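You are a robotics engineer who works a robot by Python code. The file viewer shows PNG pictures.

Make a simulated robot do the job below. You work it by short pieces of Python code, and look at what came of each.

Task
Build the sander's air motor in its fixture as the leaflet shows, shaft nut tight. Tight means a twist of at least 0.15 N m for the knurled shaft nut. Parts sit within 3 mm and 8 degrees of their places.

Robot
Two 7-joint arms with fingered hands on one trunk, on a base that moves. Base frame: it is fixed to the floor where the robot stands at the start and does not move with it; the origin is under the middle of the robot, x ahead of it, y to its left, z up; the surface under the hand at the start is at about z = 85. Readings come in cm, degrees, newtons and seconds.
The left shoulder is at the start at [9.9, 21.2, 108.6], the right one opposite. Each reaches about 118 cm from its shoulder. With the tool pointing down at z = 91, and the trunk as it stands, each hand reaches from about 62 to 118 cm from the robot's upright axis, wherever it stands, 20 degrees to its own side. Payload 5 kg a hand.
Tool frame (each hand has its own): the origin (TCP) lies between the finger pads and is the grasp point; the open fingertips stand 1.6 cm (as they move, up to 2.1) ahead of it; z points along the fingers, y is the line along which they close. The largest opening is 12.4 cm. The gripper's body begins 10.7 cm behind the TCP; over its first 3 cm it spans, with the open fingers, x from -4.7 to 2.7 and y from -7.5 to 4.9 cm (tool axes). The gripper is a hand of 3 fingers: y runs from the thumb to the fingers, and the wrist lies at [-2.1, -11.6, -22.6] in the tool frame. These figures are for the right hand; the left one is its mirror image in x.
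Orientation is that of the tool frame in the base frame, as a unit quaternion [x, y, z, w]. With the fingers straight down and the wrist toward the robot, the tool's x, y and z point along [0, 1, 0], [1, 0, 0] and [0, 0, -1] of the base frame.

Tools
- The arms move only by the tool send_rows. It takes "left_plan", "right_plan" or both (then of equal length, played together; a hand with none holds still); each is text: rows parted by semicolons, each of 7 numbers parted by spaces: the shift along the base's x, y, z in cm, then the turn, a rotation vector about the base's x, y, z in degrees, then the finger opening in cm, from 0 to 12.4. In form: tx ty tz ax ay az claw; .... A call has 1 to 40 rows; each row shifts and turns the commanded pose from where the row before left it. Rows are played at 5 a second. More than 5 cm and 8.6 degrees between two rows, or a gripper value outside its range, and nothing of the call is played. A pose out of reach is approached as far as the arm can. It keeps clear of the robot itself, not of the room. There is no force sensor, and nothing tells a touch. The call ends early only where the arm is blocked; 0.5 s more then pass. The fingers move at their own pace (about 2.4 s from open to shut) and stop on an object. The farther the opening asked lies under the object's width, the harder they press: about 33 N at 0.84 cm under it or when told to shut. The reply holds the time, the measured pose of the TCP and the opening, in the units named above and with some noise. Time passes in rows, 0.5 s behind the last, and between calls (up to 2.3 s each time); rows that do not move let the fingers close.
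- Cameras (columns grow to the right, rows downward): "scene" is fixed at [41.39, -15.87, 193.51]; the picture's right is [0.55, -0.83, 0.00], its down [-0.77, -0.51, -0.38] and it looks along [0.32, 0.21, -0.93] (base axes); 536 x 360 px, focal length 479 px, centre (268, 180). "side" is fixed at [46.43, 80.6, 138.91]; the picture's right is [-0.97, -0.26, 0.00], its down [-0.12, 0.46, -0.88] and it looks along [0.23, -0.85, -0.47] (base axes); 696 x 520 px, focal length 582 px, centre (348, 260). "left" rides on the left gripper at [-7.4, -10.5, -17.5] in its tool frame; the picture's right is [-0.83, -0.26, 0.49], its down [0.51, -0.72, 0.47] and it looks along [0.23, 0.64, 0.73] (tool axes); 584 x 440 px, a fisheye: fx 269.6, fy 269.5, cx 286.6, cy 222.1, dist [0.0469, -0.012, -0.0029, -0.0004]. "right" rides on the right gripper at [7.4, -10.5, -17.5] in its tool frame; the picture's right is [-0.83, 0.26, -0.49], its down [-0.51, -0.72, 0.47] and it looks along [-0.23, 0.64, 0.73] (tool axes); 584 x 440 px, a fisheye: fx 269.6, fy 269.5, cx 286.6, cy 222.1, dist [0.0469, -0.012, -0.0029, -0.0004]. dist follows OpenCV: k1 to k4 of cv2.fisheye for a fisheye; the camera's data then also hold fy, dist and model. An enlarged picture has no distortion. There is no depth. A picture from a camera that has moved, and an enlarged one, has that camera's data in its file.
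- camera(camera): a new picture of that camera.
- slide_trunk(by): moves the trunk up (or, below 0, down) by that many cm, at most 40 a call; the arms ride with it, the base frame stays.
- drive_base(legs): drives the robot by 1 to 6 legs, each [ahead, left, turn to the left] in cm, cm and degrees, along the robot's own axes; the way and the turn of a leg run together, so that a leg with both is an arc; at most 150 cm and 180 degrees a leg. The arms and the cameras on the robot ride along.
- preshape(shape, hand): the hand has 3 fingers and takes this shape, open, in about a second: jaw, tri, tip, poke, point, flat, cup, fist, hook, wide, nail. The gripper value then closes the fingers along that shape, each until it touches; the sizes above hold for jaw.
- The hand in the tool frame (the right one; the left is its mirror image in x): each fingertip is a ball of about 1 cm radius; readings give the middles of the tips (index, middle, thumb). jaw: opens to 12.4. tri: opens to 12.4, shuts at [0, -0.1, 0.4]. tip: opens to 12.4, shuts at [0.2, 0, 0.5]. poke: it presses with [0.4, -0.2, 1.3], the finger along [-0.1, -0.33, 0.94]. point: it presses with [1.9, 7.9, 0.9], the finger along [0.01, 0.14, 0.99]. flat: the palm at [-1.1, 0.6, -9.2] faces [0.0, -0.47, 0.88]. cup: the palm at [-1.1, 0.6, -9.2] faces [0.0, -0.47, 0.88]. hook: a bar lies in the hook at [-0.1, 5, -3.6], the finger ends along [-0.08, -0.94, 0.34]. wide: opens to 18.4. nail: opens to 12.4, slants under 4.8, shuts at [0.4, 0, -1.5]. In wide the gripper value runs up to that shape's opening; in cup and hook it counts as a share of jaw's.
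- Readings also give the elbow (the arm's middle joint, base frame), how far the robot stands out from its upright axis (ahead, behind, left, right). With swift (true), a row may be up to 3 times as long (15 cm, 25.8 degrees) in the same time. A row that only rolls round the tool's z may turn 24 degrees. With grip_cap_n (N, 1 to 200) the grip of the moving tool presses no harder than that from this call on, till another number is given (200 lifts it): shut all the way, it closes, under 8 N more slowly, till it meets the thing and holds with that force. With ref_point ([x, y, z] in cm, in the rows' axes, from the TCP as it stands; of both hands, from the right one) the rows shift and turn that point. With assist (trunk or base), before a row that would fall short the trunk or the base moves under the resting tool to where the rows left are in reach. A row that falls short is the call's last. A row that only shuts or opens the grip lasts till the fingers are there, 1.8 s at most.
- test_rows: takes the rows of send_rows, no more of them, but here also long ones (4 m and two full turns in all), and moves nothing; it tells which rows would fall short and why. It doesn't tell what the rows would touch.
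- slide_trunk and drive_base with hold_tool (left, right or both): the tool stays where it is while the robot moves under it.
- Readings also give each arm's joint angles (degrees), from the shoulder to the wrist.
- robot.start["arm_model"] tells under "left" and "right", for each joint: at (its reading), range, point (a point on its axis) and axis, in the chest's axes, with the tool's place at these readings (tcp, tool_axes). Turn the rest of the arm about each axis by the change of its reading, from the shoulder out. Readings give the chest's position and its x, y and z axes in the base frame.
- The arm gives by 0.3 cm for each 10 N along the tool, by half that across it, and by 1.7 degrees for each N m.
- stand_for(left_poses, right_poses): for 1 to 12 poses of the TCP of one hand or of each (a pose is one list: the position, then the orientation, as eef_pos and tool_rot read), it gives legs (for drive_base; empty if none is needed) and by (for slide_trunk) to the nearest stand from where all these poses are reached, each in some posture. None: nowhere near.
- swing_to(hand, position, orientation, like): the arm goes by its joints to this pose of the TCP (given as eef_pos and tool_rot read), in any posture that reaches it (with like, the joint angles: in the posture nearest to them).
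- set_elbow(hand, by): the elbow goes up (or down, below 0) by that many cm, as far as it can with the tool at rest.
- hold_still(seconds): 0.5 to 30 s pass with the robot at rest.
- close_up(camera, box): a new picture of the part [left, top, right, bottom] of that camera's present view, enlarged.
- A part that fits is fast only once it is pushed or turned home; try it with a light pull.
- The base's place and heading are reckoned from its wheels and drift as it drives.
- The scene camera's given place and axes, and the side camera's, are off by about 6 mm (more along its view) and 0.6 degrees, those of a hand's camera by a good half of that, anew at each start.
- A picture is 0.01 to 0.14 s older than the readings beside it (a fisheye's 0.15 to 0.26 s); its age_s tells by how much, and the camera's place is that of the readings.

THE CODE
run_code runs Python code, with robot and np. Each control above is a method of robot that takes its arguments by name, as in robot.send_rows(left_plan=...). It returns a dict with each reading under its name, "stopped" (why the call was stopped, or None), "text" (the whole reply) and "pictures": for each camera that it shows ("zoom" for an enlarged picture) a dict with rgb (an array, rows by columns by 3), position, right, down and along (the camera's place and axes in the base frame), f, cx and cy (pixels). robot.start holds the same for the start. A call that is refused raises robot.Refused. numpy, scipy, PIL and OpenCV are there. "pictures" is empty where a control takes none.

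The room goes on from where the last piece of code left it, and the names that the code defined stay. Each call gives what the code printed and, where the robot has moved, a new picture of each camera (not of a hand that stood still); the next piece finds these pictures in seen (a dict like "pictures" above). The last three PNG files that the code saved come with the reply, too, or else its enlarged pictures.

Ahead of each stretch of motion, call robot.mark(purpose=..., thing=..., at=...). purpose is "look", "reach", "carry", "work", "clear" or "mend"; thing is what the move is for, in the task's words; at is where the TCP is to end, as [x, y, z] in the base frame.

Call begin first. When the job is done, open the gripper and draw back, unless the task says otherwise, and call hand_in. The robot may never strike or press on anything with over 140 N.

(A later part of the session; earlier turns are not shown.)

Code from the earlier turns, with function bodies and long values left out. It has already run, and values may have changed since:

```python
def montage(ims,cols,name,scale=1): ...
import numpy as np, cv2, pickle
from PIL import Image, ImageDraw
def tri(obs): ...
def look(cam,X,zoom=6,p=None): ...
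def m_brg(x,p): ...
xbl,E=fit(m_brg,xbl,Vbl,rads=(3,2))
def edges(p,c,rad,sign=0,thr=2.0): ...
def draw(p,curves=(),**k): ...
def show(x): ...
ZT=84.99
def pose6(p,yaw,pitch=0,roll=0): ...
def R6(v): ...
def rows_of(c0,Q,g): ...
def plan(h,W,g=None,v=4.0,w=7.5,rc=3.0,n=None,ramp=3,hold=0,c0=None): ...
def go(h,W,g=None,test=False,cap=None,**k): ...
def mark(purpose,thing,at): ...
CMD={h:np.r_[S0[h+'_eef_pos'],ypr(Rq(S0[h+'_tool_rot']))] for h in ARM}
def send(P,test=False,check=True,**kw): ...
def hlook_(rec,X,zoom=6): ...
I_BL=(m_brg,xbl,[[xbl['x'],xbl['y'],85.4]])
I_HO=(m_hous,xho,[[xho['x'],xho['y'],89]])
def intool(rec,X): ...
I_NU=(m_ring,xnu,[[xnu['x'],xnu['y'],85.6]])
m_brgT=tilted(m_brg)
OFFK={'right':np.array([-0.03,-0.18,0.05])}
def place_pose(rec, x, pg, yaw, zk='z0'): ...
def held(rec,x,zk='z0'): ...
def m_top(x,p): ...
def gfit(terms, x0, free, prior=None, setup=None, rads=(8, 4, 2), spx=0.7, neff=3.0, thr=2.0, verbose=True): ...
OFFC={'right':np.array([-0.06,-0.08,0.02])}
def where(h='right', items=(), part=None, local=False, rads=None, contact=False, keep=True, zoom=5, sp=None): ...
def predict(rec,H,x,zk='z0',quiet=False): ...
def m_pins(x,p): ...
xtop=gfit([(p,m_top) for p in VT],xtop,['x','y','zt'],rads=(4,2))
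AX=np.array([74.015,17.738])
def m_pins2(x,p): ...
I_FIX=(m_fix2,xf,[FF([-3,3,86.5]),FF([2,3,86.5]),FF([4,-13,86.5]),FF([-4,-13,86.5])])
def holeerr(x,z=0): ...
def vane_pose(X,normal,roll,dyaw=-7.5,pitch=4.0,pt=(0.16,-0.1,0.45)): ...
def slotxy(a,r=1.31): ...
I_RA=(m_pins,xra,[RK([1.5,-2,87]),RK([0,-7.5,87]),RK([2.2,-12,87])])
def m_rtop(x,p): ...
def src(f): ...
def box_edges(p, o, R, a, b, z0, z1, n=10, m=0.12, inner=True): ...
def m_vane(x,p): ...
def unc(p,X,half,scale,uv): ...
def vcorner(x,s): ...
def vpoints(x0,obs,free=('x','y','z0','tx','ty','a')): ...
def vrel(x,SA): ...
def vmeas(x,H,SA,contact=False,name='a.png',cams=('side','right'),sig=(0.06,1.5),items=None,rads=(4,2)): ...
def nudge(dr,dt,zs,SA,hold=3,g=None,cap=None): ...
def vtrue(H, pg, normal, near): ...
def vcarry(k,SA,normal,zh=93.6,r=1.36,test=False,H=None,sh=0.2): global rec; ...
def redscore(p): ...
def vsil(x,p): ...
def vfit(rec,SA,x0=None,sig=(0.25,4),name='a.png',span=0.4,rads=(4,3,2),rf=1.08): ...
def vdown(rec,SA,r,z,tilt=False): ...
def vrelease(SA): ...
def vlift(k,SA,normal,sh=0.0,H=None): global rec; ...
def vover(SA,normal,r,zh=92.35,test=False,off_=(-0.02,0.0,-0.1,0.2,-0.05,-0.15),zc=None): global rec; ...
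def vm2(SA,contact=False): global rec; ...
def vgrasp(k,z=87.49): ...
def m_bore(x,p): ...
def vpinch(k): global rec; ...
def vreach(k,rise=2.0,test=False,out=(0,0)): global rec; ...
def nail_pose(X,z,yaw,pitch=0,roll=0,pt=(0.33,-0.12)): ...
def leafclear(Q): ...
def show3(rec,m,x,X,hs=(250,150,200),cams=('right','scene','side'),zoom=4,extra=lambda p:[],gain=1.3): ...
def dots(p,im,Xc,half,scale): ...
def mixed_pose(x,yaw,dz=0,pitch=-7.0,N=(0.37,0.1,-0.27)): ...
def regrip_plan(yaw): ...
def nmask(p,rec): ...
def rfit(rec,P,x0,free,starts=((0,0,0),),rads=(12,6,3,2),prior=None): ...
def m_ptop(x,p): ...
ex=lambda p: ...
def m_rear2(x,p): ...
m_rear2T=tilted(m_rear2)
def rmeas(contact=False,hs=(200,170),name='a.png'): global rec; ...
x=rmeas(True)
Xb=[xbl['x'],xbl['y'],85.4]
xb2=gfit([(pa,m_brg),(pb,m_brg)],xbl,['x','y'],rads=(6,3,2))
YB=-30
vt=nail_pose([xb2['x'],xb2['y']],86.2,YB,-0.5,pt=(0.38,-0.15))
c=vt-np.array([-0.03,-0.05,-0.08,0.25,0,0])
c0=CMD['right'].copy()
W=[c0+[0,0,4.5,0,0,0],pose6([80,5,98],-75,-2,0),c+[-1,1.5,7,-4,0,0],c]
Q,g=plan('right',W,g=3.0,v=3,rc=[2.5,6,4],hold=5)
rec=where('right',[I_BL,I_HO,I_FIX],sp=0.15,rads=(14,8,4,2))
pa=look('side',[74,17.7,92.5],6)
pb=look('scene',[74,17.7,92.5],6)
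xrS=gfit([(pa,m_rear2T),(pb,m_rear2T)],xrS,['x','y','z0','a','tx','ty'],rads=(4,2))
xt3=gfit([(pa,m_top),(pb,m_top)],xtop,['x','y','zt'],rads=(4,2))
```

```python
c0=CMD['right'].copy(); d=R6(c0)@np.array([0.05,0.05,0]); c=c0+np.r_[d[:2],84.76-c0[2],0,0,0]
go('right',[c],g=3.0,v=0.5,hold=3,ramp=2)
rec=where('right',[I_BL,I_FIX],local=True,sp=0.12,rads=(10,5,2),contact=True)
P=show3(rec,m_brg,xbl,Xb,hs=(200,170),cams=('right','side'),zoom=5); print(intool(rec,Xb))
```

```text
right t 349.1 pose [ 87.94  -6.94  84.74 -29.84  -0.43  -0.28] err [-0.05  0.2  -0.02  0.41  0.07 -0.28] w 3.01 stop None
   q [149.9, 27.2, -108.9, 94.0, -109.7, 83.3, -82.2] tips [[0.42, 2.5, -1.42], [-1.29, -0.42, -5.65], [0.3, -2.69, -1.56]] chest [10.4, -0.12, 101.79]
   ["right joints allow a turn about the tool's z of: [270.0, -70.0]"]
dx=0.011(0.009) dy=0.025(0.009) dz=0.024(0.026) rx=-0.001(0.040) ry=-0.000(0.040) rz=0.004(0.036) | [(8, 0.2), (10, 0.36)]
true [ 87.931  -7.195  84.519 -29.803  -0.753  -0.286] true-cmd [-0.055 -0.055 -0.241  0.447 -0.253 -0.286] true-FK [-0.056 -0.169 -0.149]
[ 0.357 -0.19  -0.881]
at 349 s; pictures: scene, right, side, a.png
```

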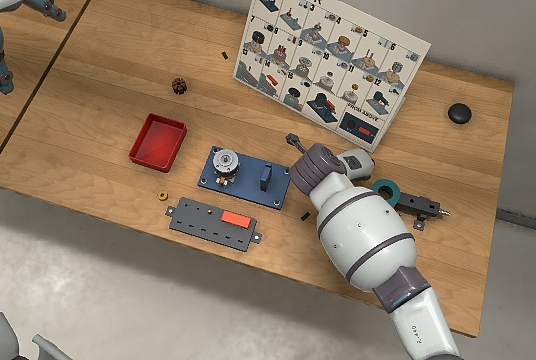

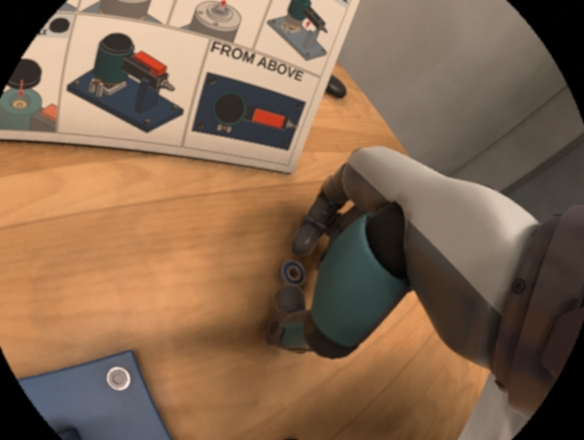

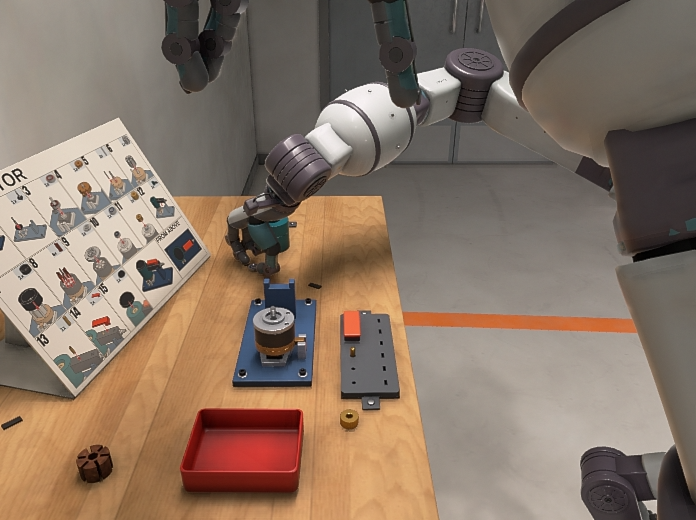

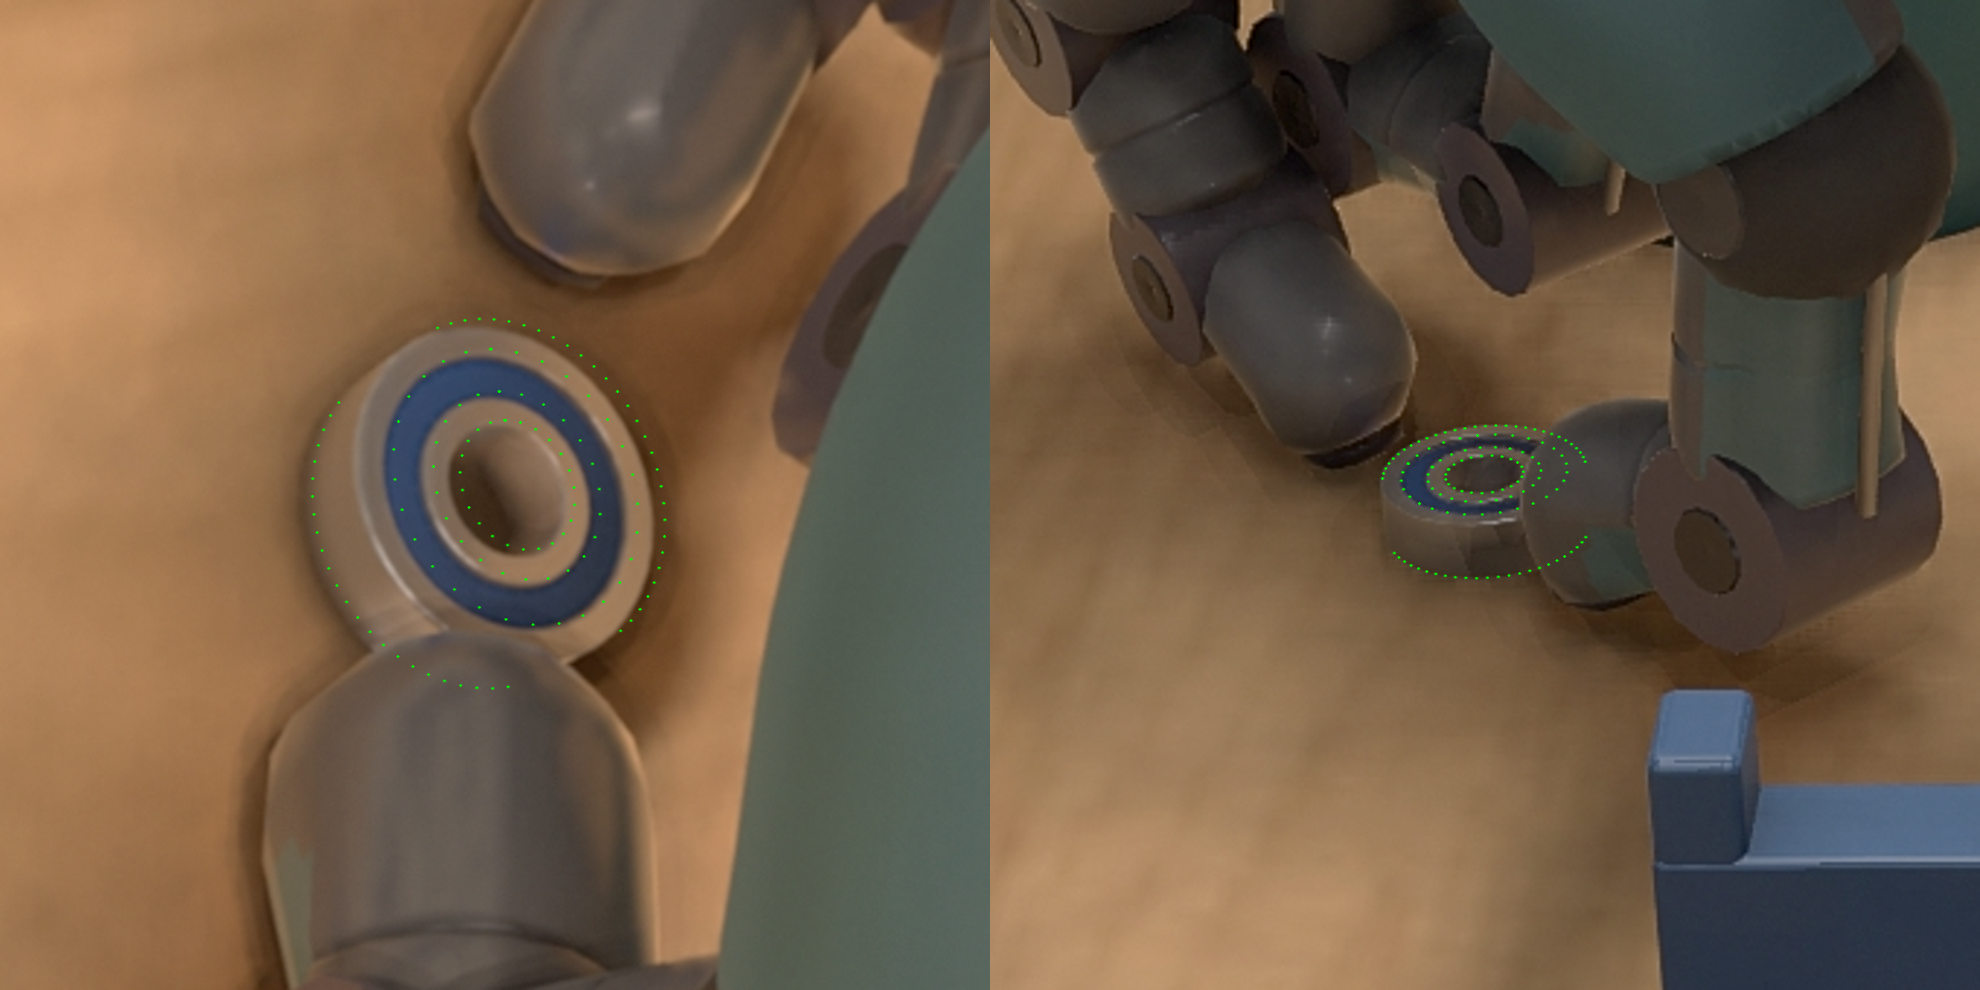

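```python
rec=where('right',[(m_brg,xbl,[Xb],1),I_FIX],local=True,sp=0.12,rads=(10,5,2),contact=True)
P[0]['R'],P[0]['t']=rec['R'],rec['t']; 
for nm,a,b in [('right corner',(603,286),(1403,430)),('left corner',(480,213),(1309,457)),('mid',(535,268),(1362,461))]:
    Xn,e=tri([(P[0],unc(P[0],Xb,200,495/200,a)),(P[1],unc(P[1],Xb,170,495/170,(b[0]-990,b[1])))]); print(nm,Xn[2]-ZT,intool(rec,Xn),e)
print(intool(rec,Xb))
Image.fromarray(np.zeros((8,8,3),np.uint8)).save('a.png')
```

```text
dx=-0.002(0.004) dy=-0.002(0.006) dz=0.129(0.009) rx=-0.004(0.040) ry=-0.002(0.040) rz=0.008(0.016) | [(114, 0.36), (8, 0.28)]
true [ 87.928  -7.197  84.648 -29.794  -0.749  -0.288] true-cmd [-0.058 -0.057 -0.112  0.456 -0.249 -0.288] true-FK [-0.059 -0.171 -0.019]
right corner 0.34381866094753377 [ 0.036  1.692 -0.708] [0.014323472322328563, 0.014323472322316481]
left corner 0.4205366571259219 [ 1.142  1.714 -0.791] [0.11739637540561626, 0.11739637540561128]
mid 0.11407452036885957 [ 0.496  1.745 -0.481] [0.07601366864868496, 0.0760136686486949]
[ 0.36  -0.188 -0.751]
at 349 s; pictures: a.png
```

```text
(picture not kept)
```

```python
c=CMD['right']+[0,0,-0.1,0,0,0]
send({'right':(np.array([c]*7),np.array([3.0,3.0,0,0,0,0,0]))},grip_cap_n=5)
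mark('carry','blue bearing',[AX[0],AX[1],92.8])
Q=np.array([c+[0,0,z,0,0,0] for z in (0.4,1.2,2.0,2.4,2.4,2.4)])
send({'right':(Q,np.zeros(len(Q)))},grip_cap_n=5)
rec=where('right',[I_FIX,I_HO],local=True,sp=0.08,rads=(8,4,2))
HB=(np.array([0.38,-0.15,-0.25]),rec['RT'].T); xbh=dict(xbl,tx=0,ty=0,a=0); xp=predict(rec,HB,xbh); X=[xp['x'],xp['y'],xp['z0']+0.4]
P=show3(rec,m_brgT,xp,X,hs=(200,120),cams=('right','side'),zoom=5)
```

```text
right t 351.4 pose [ 87.92  -6.91  84.73 -29.84  -0.43  -0.28] err [-0.07  0.23  0.07  0.41  0.07 -0.28] w 1.54 stop None
   q [149.9, 27.2, -108.9, 94.0, -109.7, 83.3, -82.2] tips [[0.46, 1.56, -1.41], [-1.28, -0.39, -6.82], [0.29, -2.14, -1.67]] chest [10.38, -0.11, 101.79]
   ["right joints allow a turn about the tool's z of: [270.0, -70.0]"]
right t 352.7 pose [ 87.87  -6.83  87.11 -29.84  -0.43  -0.28] err [-0.12  0.31  0.05  0.41  0.07 -0.28] w 1.3 stop None
   q [151.2, 27.4, -107.8, 93.6, -108.4, 84.4, -83.6] tips [[0.6, 1.54, -1.39], [-1.35, -0.4, -6.44], [0.39, -2.01, -1.56]] chest [10.39, -0.12, 101.79]
   ["right joints allow a turn about the tool's z of: [260.0, -70.0]"]
dx=-0.012(0.010) dy=0.007(0.008) dz=-0.009(0.071) rx=-0.000(0.040) ry=0.000(0.040) rz=-0.001(0.039) | [(23, 0.6)]
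true [ 87.882  -7.253  86.898 -29.713  -0.764  -0.365] true-cmd [-0.104 -0.112 -0.162  0.537 -0.264 -0.365] true-FK [-0.069 -0.168 -0.232]
held part at [87.943 -6.849 87.148] tilt 0.00 -0.00 yaw -0.00
at 353 s; pictures: scene, right, side, a.png
```

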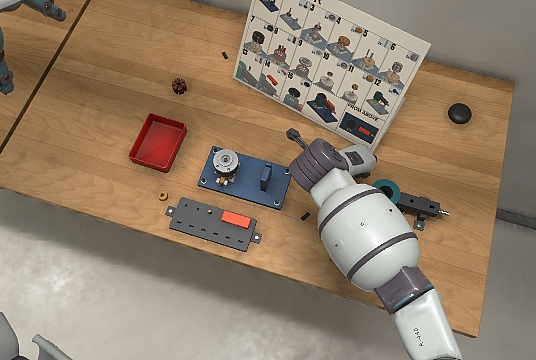

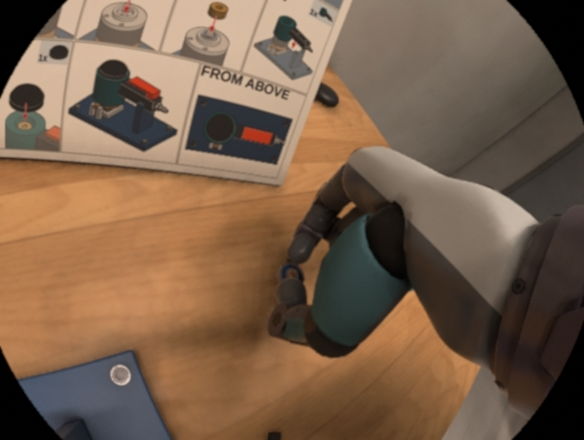

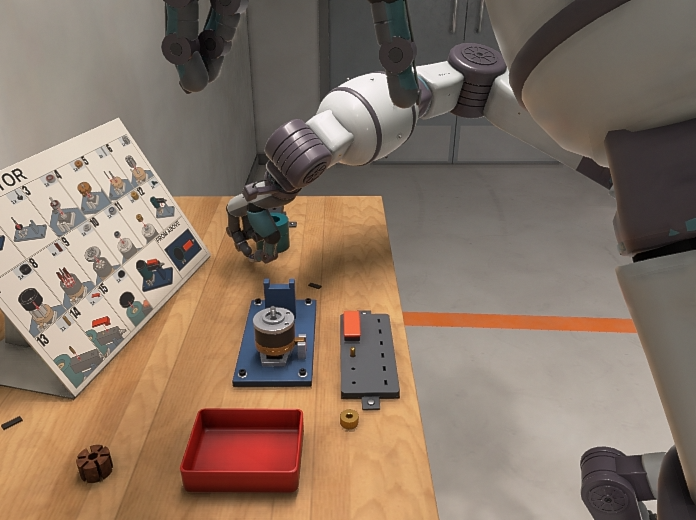

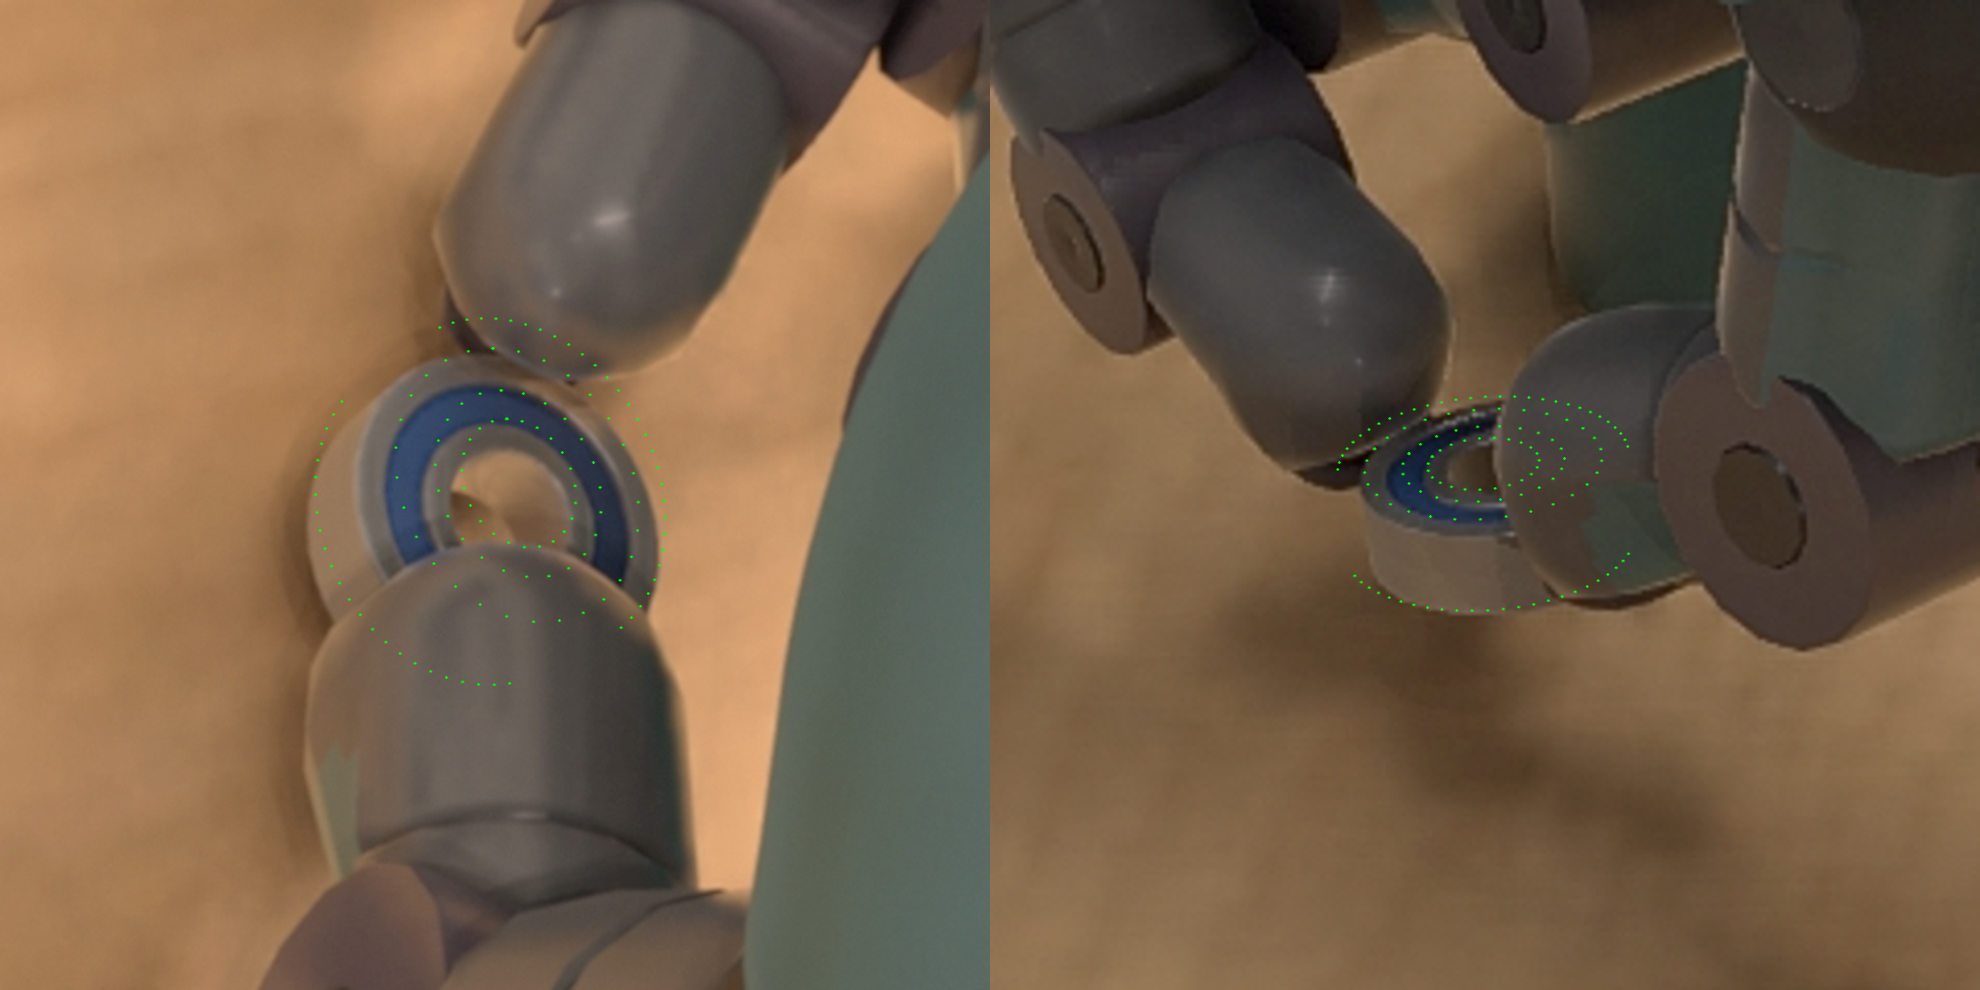

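```python
def pfit(rec,P,m,x0,free,starts=((0,0,0,0,0),),rads=(12,6,3,2),mask=None,prior=None):
    for p in P: (mask or nmask)(p,rec)
    best=None
    for s_ in starts:
        y=dict(x0)
        for k,a in zip(('x','y','z0','tx','ty'),s_): y[k]=y[k]+a
        x=gfit([(p,m) for p in P],y,free,rads=rads,verbose=False,prior=prior)
        s=sum(np.minimum(edges(q,c,1.5)[3],10).sum() for q in P for c in m(x,q))
        if best is None or s>best[0]: best=(s,x)
    x=best[1]; print(round(best[0]),show({k:x[k] for k in ('x','y','z0','tx','ty','a') if k in x}),'in hand',held(rec,x)[0]); return x
F5=['x','y','z0','tx','ty']
xb3=pfit(rec,P,m_brgT,xp,F5,starts=[(-0.15,0.08,0,2,4),(-0.12,0.1,-0.03,3,5),(-0.1,0.05,0,0,0),(-0.2,0.1,0,4,7)],rads=(8,5,3,2))
rec['x']=xb3; HB=rec['H']=held(rec,xb3)
vt=place_pose(rec,xb3,np.array([xtop['x'],xtop['y'],95.0]),10); print(vt)
c=vt-np.array([-0.03,0.0,-0.12,0.3,-0.1,-0.15]); c0=CMD['right'].copy()
W=[c0+[-0.5,0.5,6,1,0,0],pose6([83.5,6,97.5],-12,c[4],c[5]),c+[0.7,-1,2.5,-1,0,0],c]
Q,g=plan('right',W,g=0,v=2.5,rc=[4,6,2]); print(leafclear(Q)); go('right',W,g=0,v=2.5,rc=[4,6,2],test=True)
montage([draw(p,m_brgT(xb3,p),X=X,half=hf,scale=495/hf,gain=1.3) for p,hf in zip(P,(150,100))],2,'a.png')
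```

```text
929 x=87.650 y=-6.683 z0=87.247 tx=-0.136 ty=5.129 a=-0.000 in hand [ 0.378 -0.488 -0.345]
[74.538 17.454 94.672  9.934  3.623  2.298]
[ 2.3  3.   4.2  5.6  6.7  7.7  8.6  9.7 10.9 12.1 13.5 14.9 16.1 17.2 17.5 17.2 17.1]
17 rows: ok
at 353 s; pictures: scene, side, a.png
```

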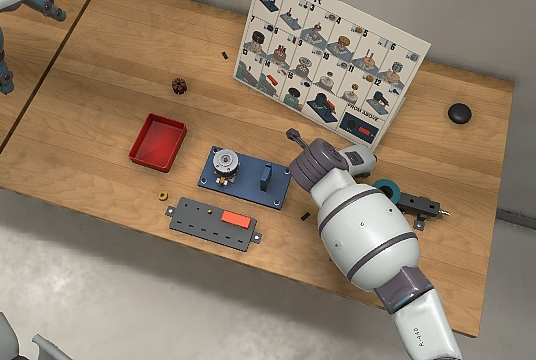

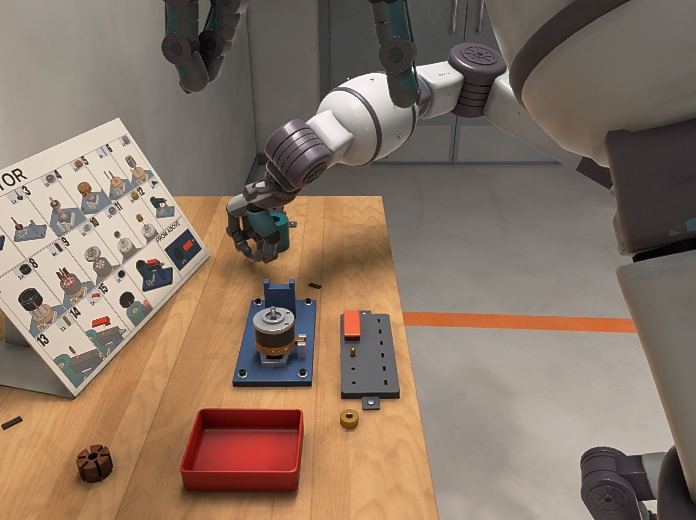

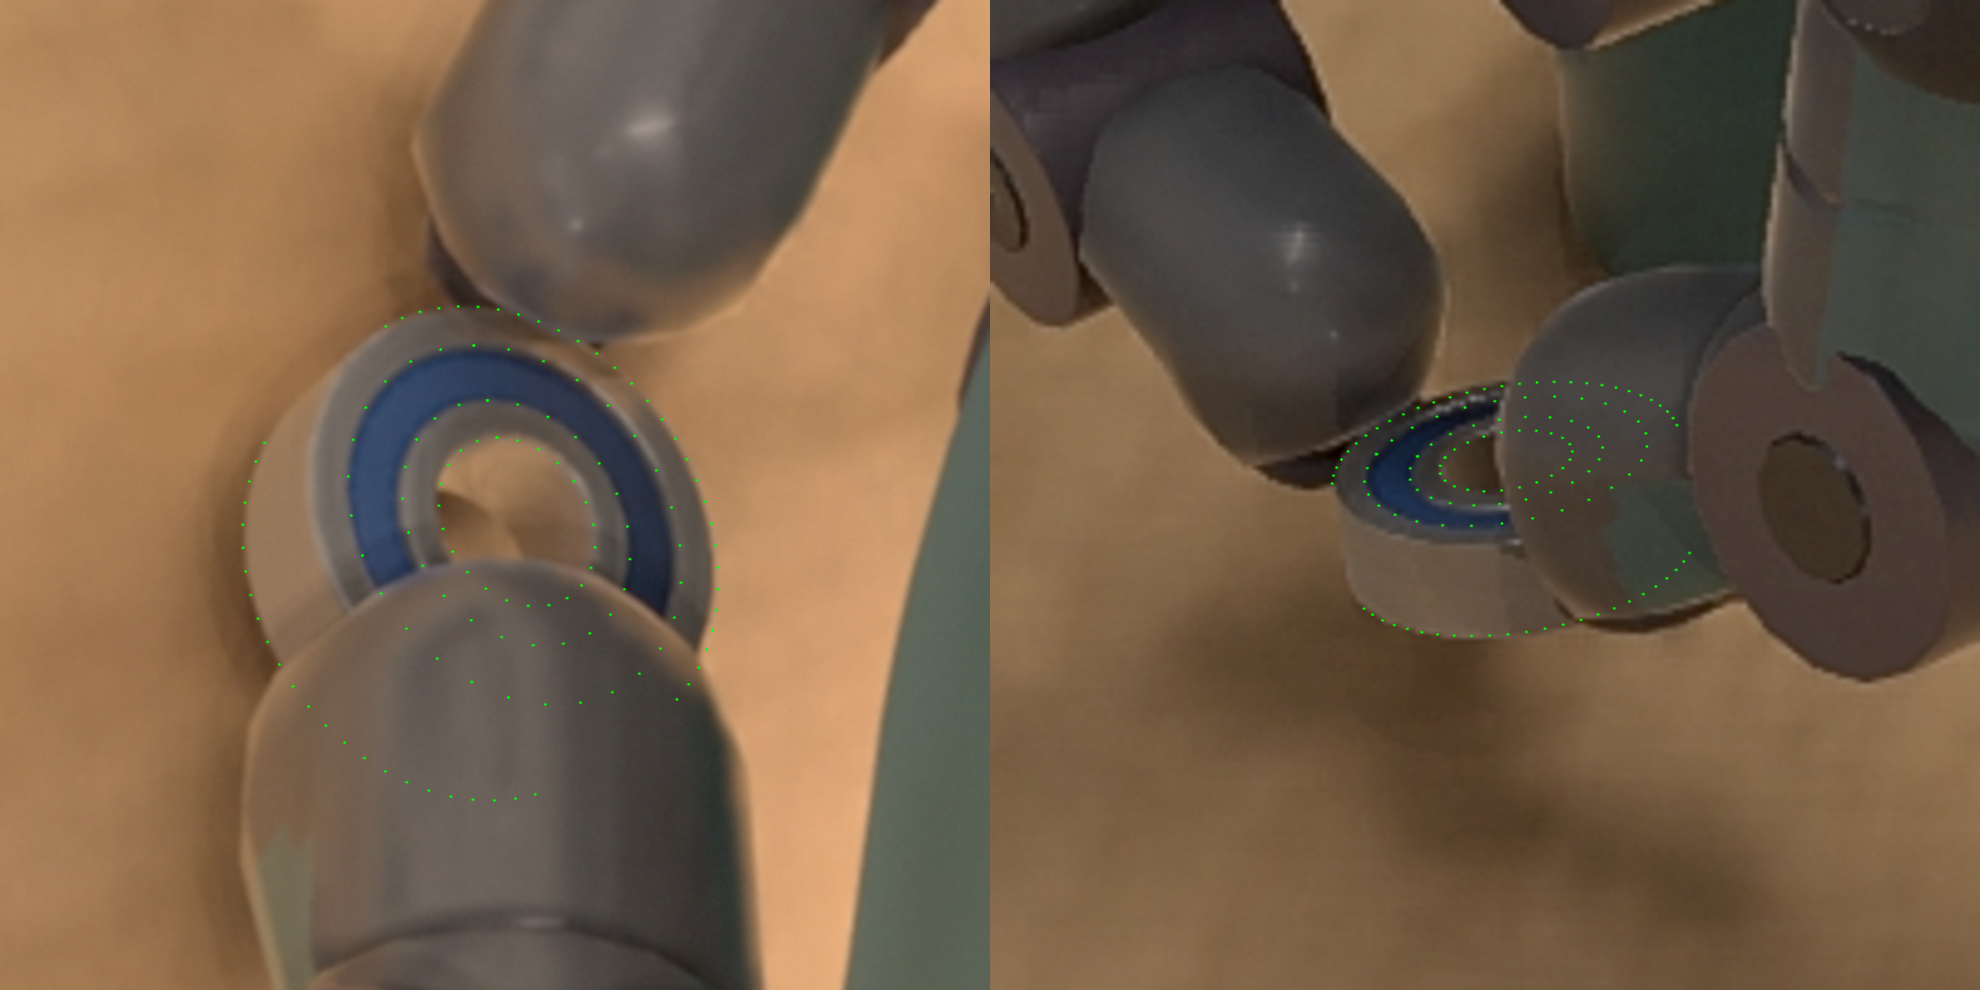

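```python
go('right',W,g=0,v=2.5,rc=[4,6,2],hold=5,cap=5)
OFFC['right']=np.array([-0.03,0,-0.12]); OFFK['right']=np.array([-0.05,-0.17,0.03])
I_RS=(m_rear2T,xrS,[[74,17.7,92.5]])
rec=where('right',[I_FIX,I_RA,I_NU,I_BL[:2]+([],)],sp=0.12,rads=(12,6,3,2))
xp=predict(rec,HB,xb3); X=[xp['x'],xp['y'],xp['z0']+0.2]
P=[hlook_(rec,X,5),look('side',X,6)]
d=(np.array(X)-rec['t']); d/=d[2]
xb4=pfit(rec,P,m_brgT,xp,F5,starts=[(*(d*s),0,0) for s in (0,-0.1,-0.2,0.1)],rads=(8,5,3,2))
rec['x']=xb4; HB=rec['H']=held(rec,xb4); print('to shaft',xb4['x']-xtop['x'],xb4['y']-xtop['y'])
montage([draw(p,m_brgT(xb4,p)+m_top(xtop,p),X=X,half=hf,scale=495/hf,gain=1.3) for p,hf in zip(P,(170,130))],2,'a.png')
```

```text
right t 357.3 pose [74.4  17.65 94.61 10.    3.76  2.11] err [-0.17  0.2  -0.18  0.36  0.04 -0.34] w 1.3 stop None
   q [151.9, 16.4, -94.9, 103.7, -109.3, 76.5, -97.3] tips [[0.6, 1.54, -1.39], [-1.35, -0.4, -6.44], [0.39, -2.01, -1.56]] chest [10.28, -0.14, 101.92]
   ["right joints allow a turn about the tool's z of: [300.0, -50.0]"]
dx=-0.069(0.012) dy=0.141(0.008) dz=0.023(0.009) rx=0.237(0.041) ry=-0.065(0.070) rz=-0.111(0.019) | [(25, 0.48), (41, 0.38), (37, 0.19), (55, 0.76)]
true [74.375 17.577 94.687  9.872  3.617  2.49 ] true-cmd [-0.193  0.123 -0.105  0.239 -0.106  0.042] true-FK [ 0.021 -0.002  0.065]
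held part at [73.81  17.847 95.016] tilt 0.19 0.04 yaw 39.66
1534 x=73.996 y=17.798 z0=94.773 tx=-0.636 ty=0.386 a=39.664 in hand [ 0.286 -0.33  -0.094]
to shaft 0.022963812408789863 0.07343873943931101
at 357 s; pictures: scene, right, side, a.png
```

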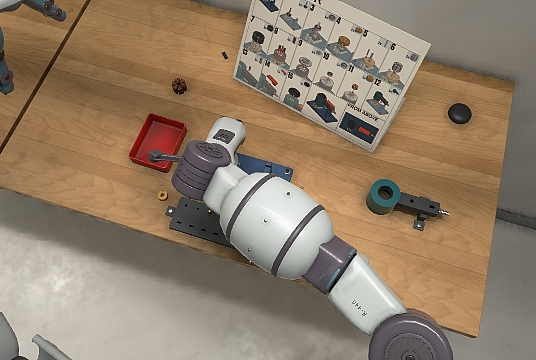

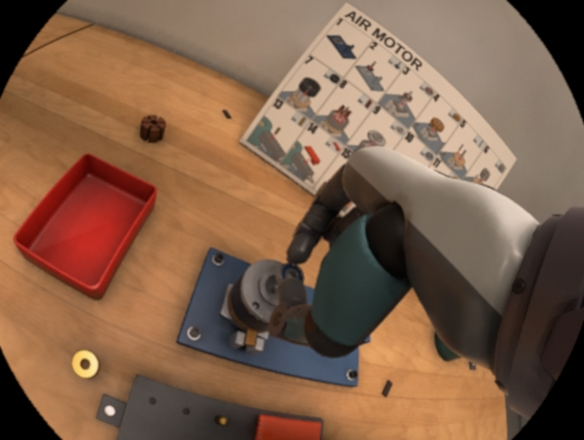

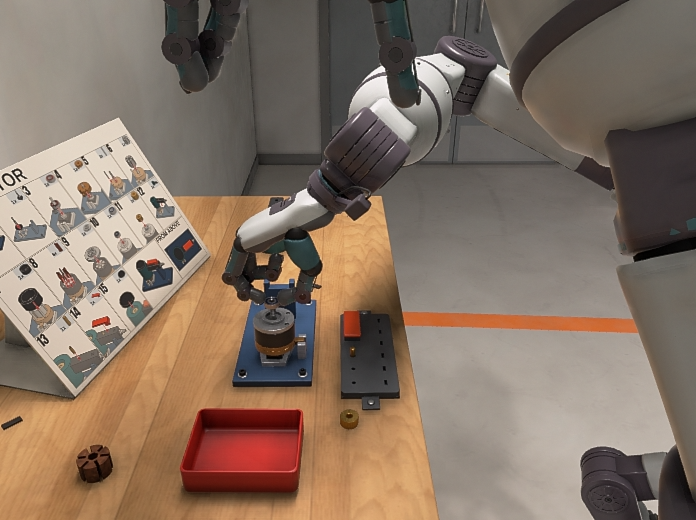

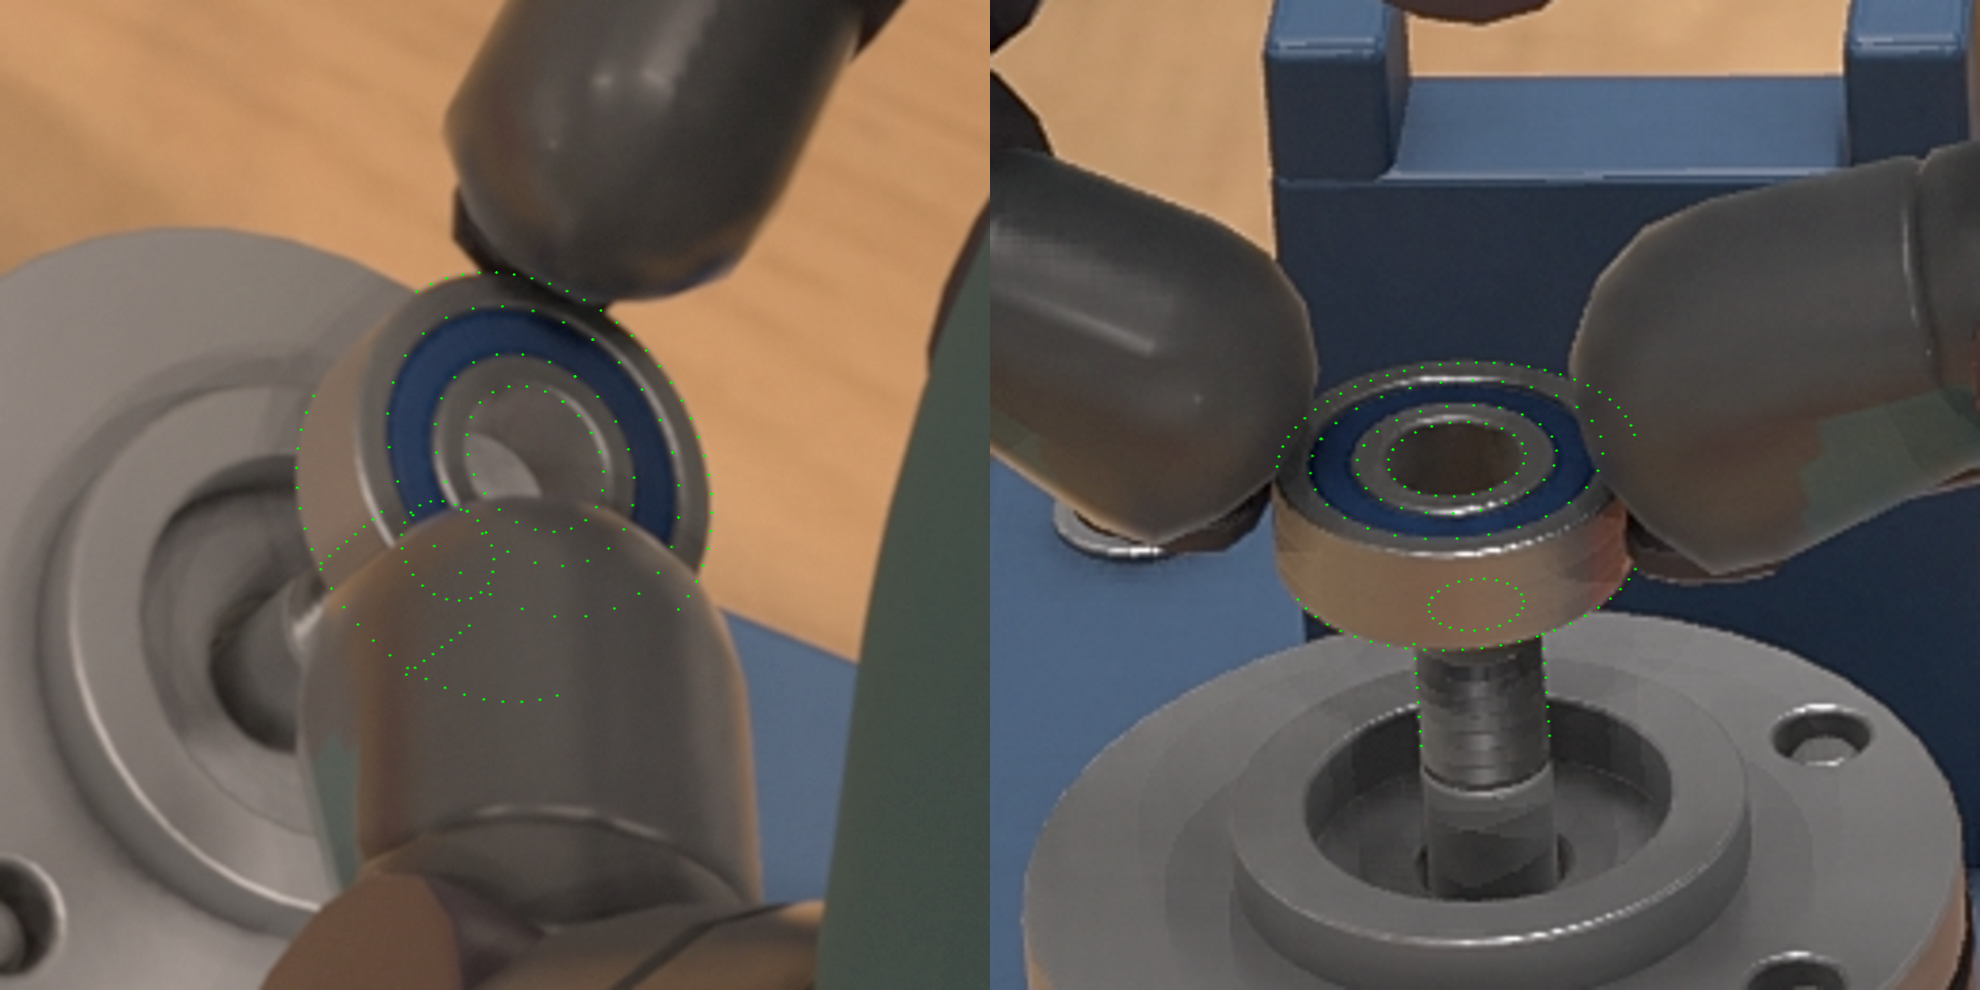

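```python
def m_rearV(x,p):
    c=m_rear2T(x,p); return c[:4]
def bmeas(contact=False,m=None,hs=(170,130),ref=None,mask=None,up=0.2,free=F5):
    global rec
    m=m or m_brgT; H=rec['H']; x=rec['x']
    rec=where('right',[I_FIX,I_RA,I_NU,(m_rearV,xrS,[[74,17.7,92.5]])],local=True,sp=0.1,rads=(8,4,2),contact=contact)
    xp=predict(rec,H,x,quiet=True); X=[xp['x'],xp['y'],xp['z0']+up]; P=[hlook_(rec,X,5),look('side',X,6)]
    x=pfit(rec,P,m,xp,free,rads=(6,3,2),mask=mask); rec['x']=x; rec['H']=held(rec,x); rec['pv']=P
    print('to shaft %.3f %.3f'%(x['x']-xtop['x'],x['y']-xtop['y']))
    montage([draw(p,m(x,p)+m_top(xtop,p)+m_rearV(xrS,p),X=X,half=hf,scale=495/hf,gain=1.3) for p,hf in zip(P,hs)],2,'a.png'); return x
xtop.update(xt3)
nudge(-0.02,-0.02,[-0.1,-0.22,-0.32],0,hold=2)
x=bmeas()
```

```text
right t 358.3 pose [74.53 17.6  94.46 10.    3.76  2.11] err [-0.02  0.17 -0.01  0.36  0.04 -0.34] w 1.3 stop None
   q [151.8, 16.5, -95.0, 103.8, -109.5, 76.4, -97.3] tips [[0.6, 1.54, -1.39], [-1.35, -0.4, -6.44], [0.39, -2.01, -1.56]] chest [10.28, -0.15, 101.92]
   ["right joints allow a turn about the tool's z of: [300.0, -50.0]"]
dx=0.082(0.007) dy=-0.082(0.005) dz=0.031(0.010) rx=0.013(0.031) ry=-0.009(0.033) rz=-0.029(0.020) | [(24, 0.16), (42, 0.4), (23, 0.97), (61, 0.73), (56, 0.36)]
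true [74.469 17.444 94.46   9.977  3.654  2.455] true-cmd [-0.079  0.01  -0.012  0.343 -0.069  0.007] true-FK [ 0.056 -0.038  0.004]
1577 x=74.133 y=17.654 z0=94.493 tx=-0.299 ty=-1.836 a=39.766 in hand [ 0.267 -0.291 -0.04 ]
to shaft 0.160 -0.082
at 358 s; pictures: scene, side, a.png
```

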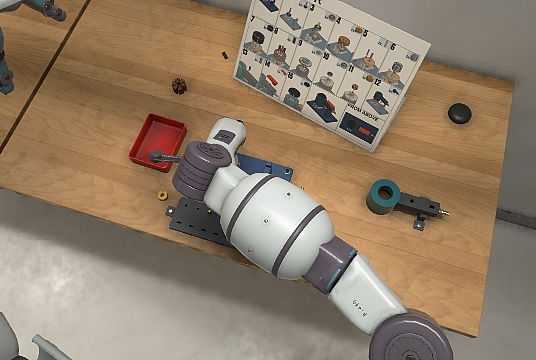

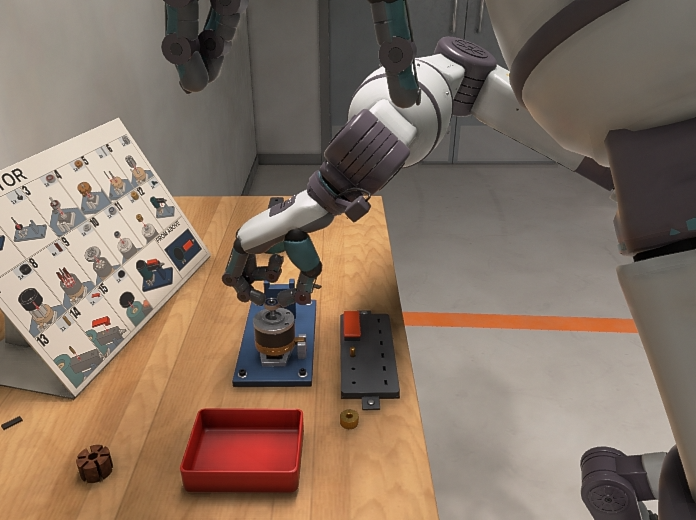

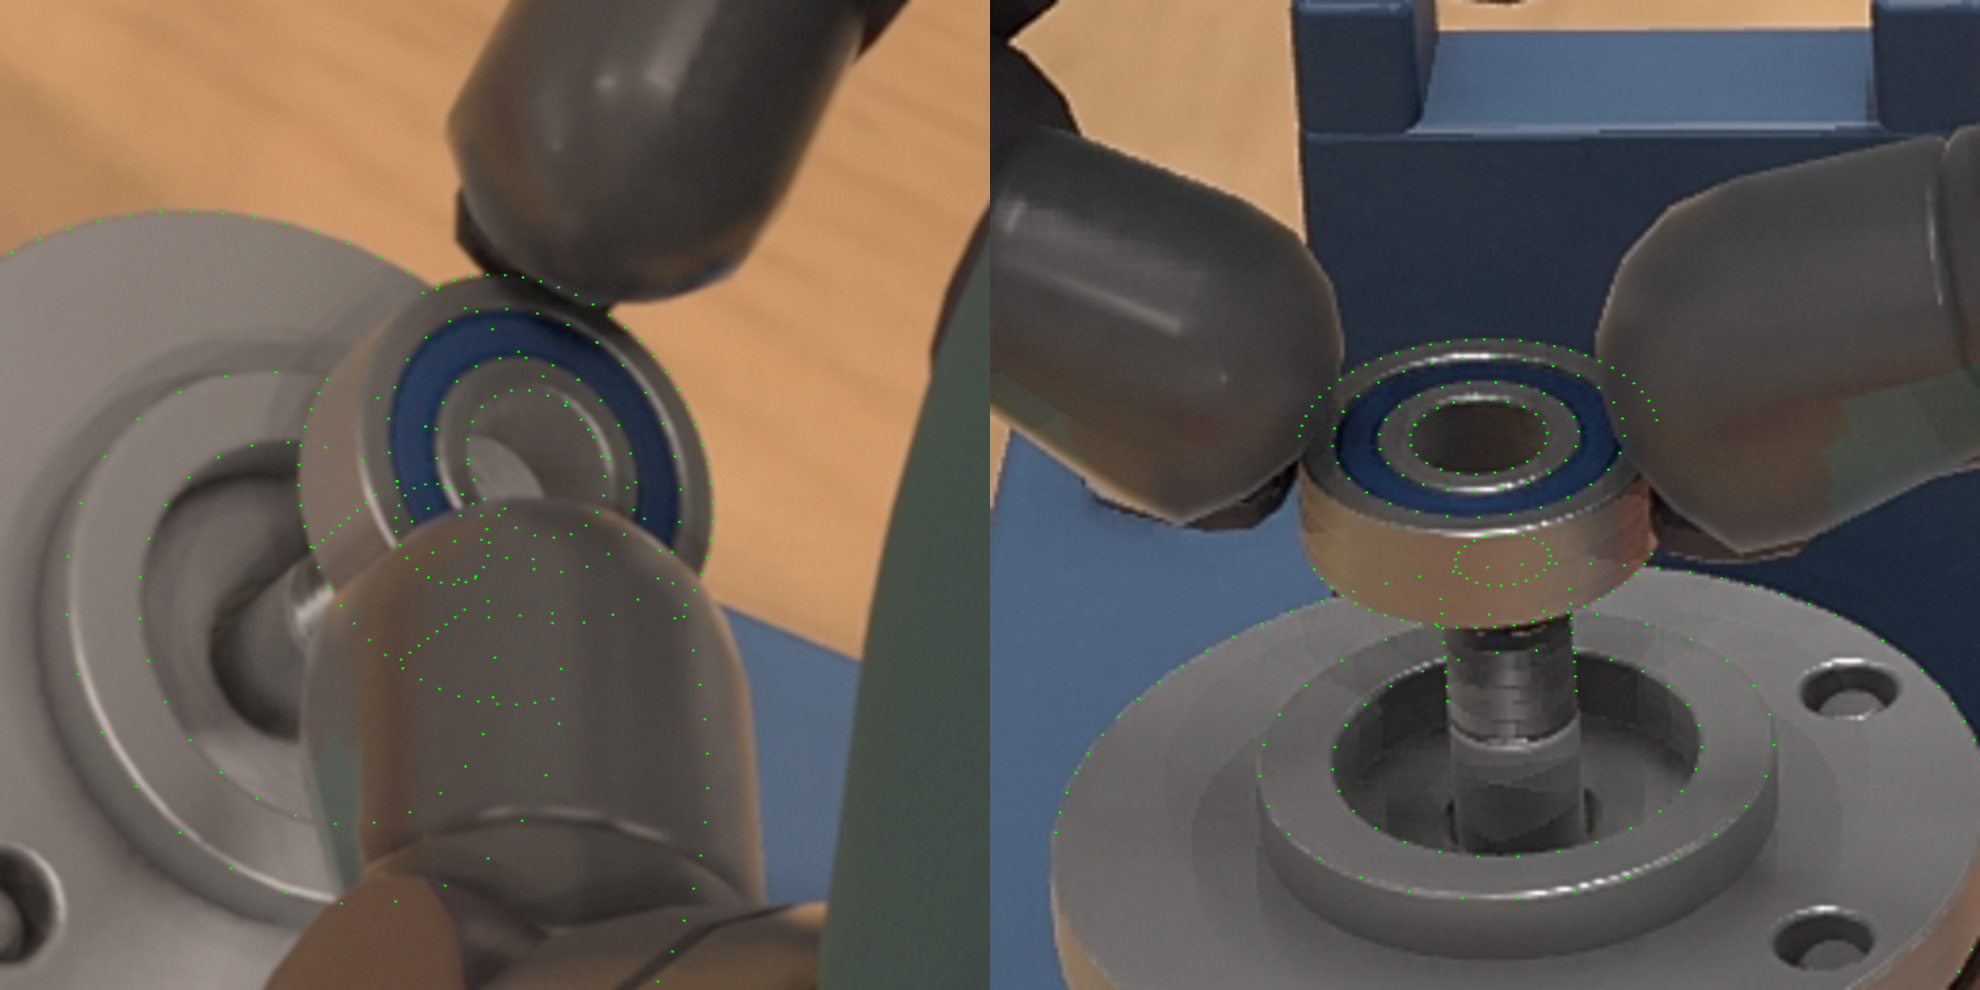

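```python
import inspect
x=bmeas(mask=nmask) if False else bmeas()
print(x)
```

```text
dx=-0.010(0.006) dy=0.001(0.005) dz=0.029(0.008) rx=-0.085(0.028) ry=-0.031(0.033) rz=-0.040(0.017) | [(24, 0.29), (42, 0.32), (37, 1.23), (72, 0.55), (56, 0.64)]
true [74.459 17.445 94.489  9.942  3.67   2.365] true-cmd [-0.089  0.011  0.017  0.309 -0.053 -0.082] true-FK [ 0.046 -0.037  0.033]
1594 x=74.146 y=17.651 z0=94.490 tx=-0.060 ty=-2.412 a=39.727 in hand [ 0.258 -0.272 -0.008]
to shaft 0.173 -0.085
{'x': 74.1459819573575, 'y': 17.65138971657275, 'z0': 94.49049873860827, 'h': np.float64(0.6689322416994055), 'r': np.float64(1.088854845099292), 'ri': np.float64(0.4162487207433757), 's1': np.float64(0.886473985543857), 's2': np.float64(0.6056155453908996), 'tx': -0.059811873660614766, 'ty': -2.411675304535405, 'a': np.float64(39.72661299576367)}
at 358 s; pictures: a.png
```

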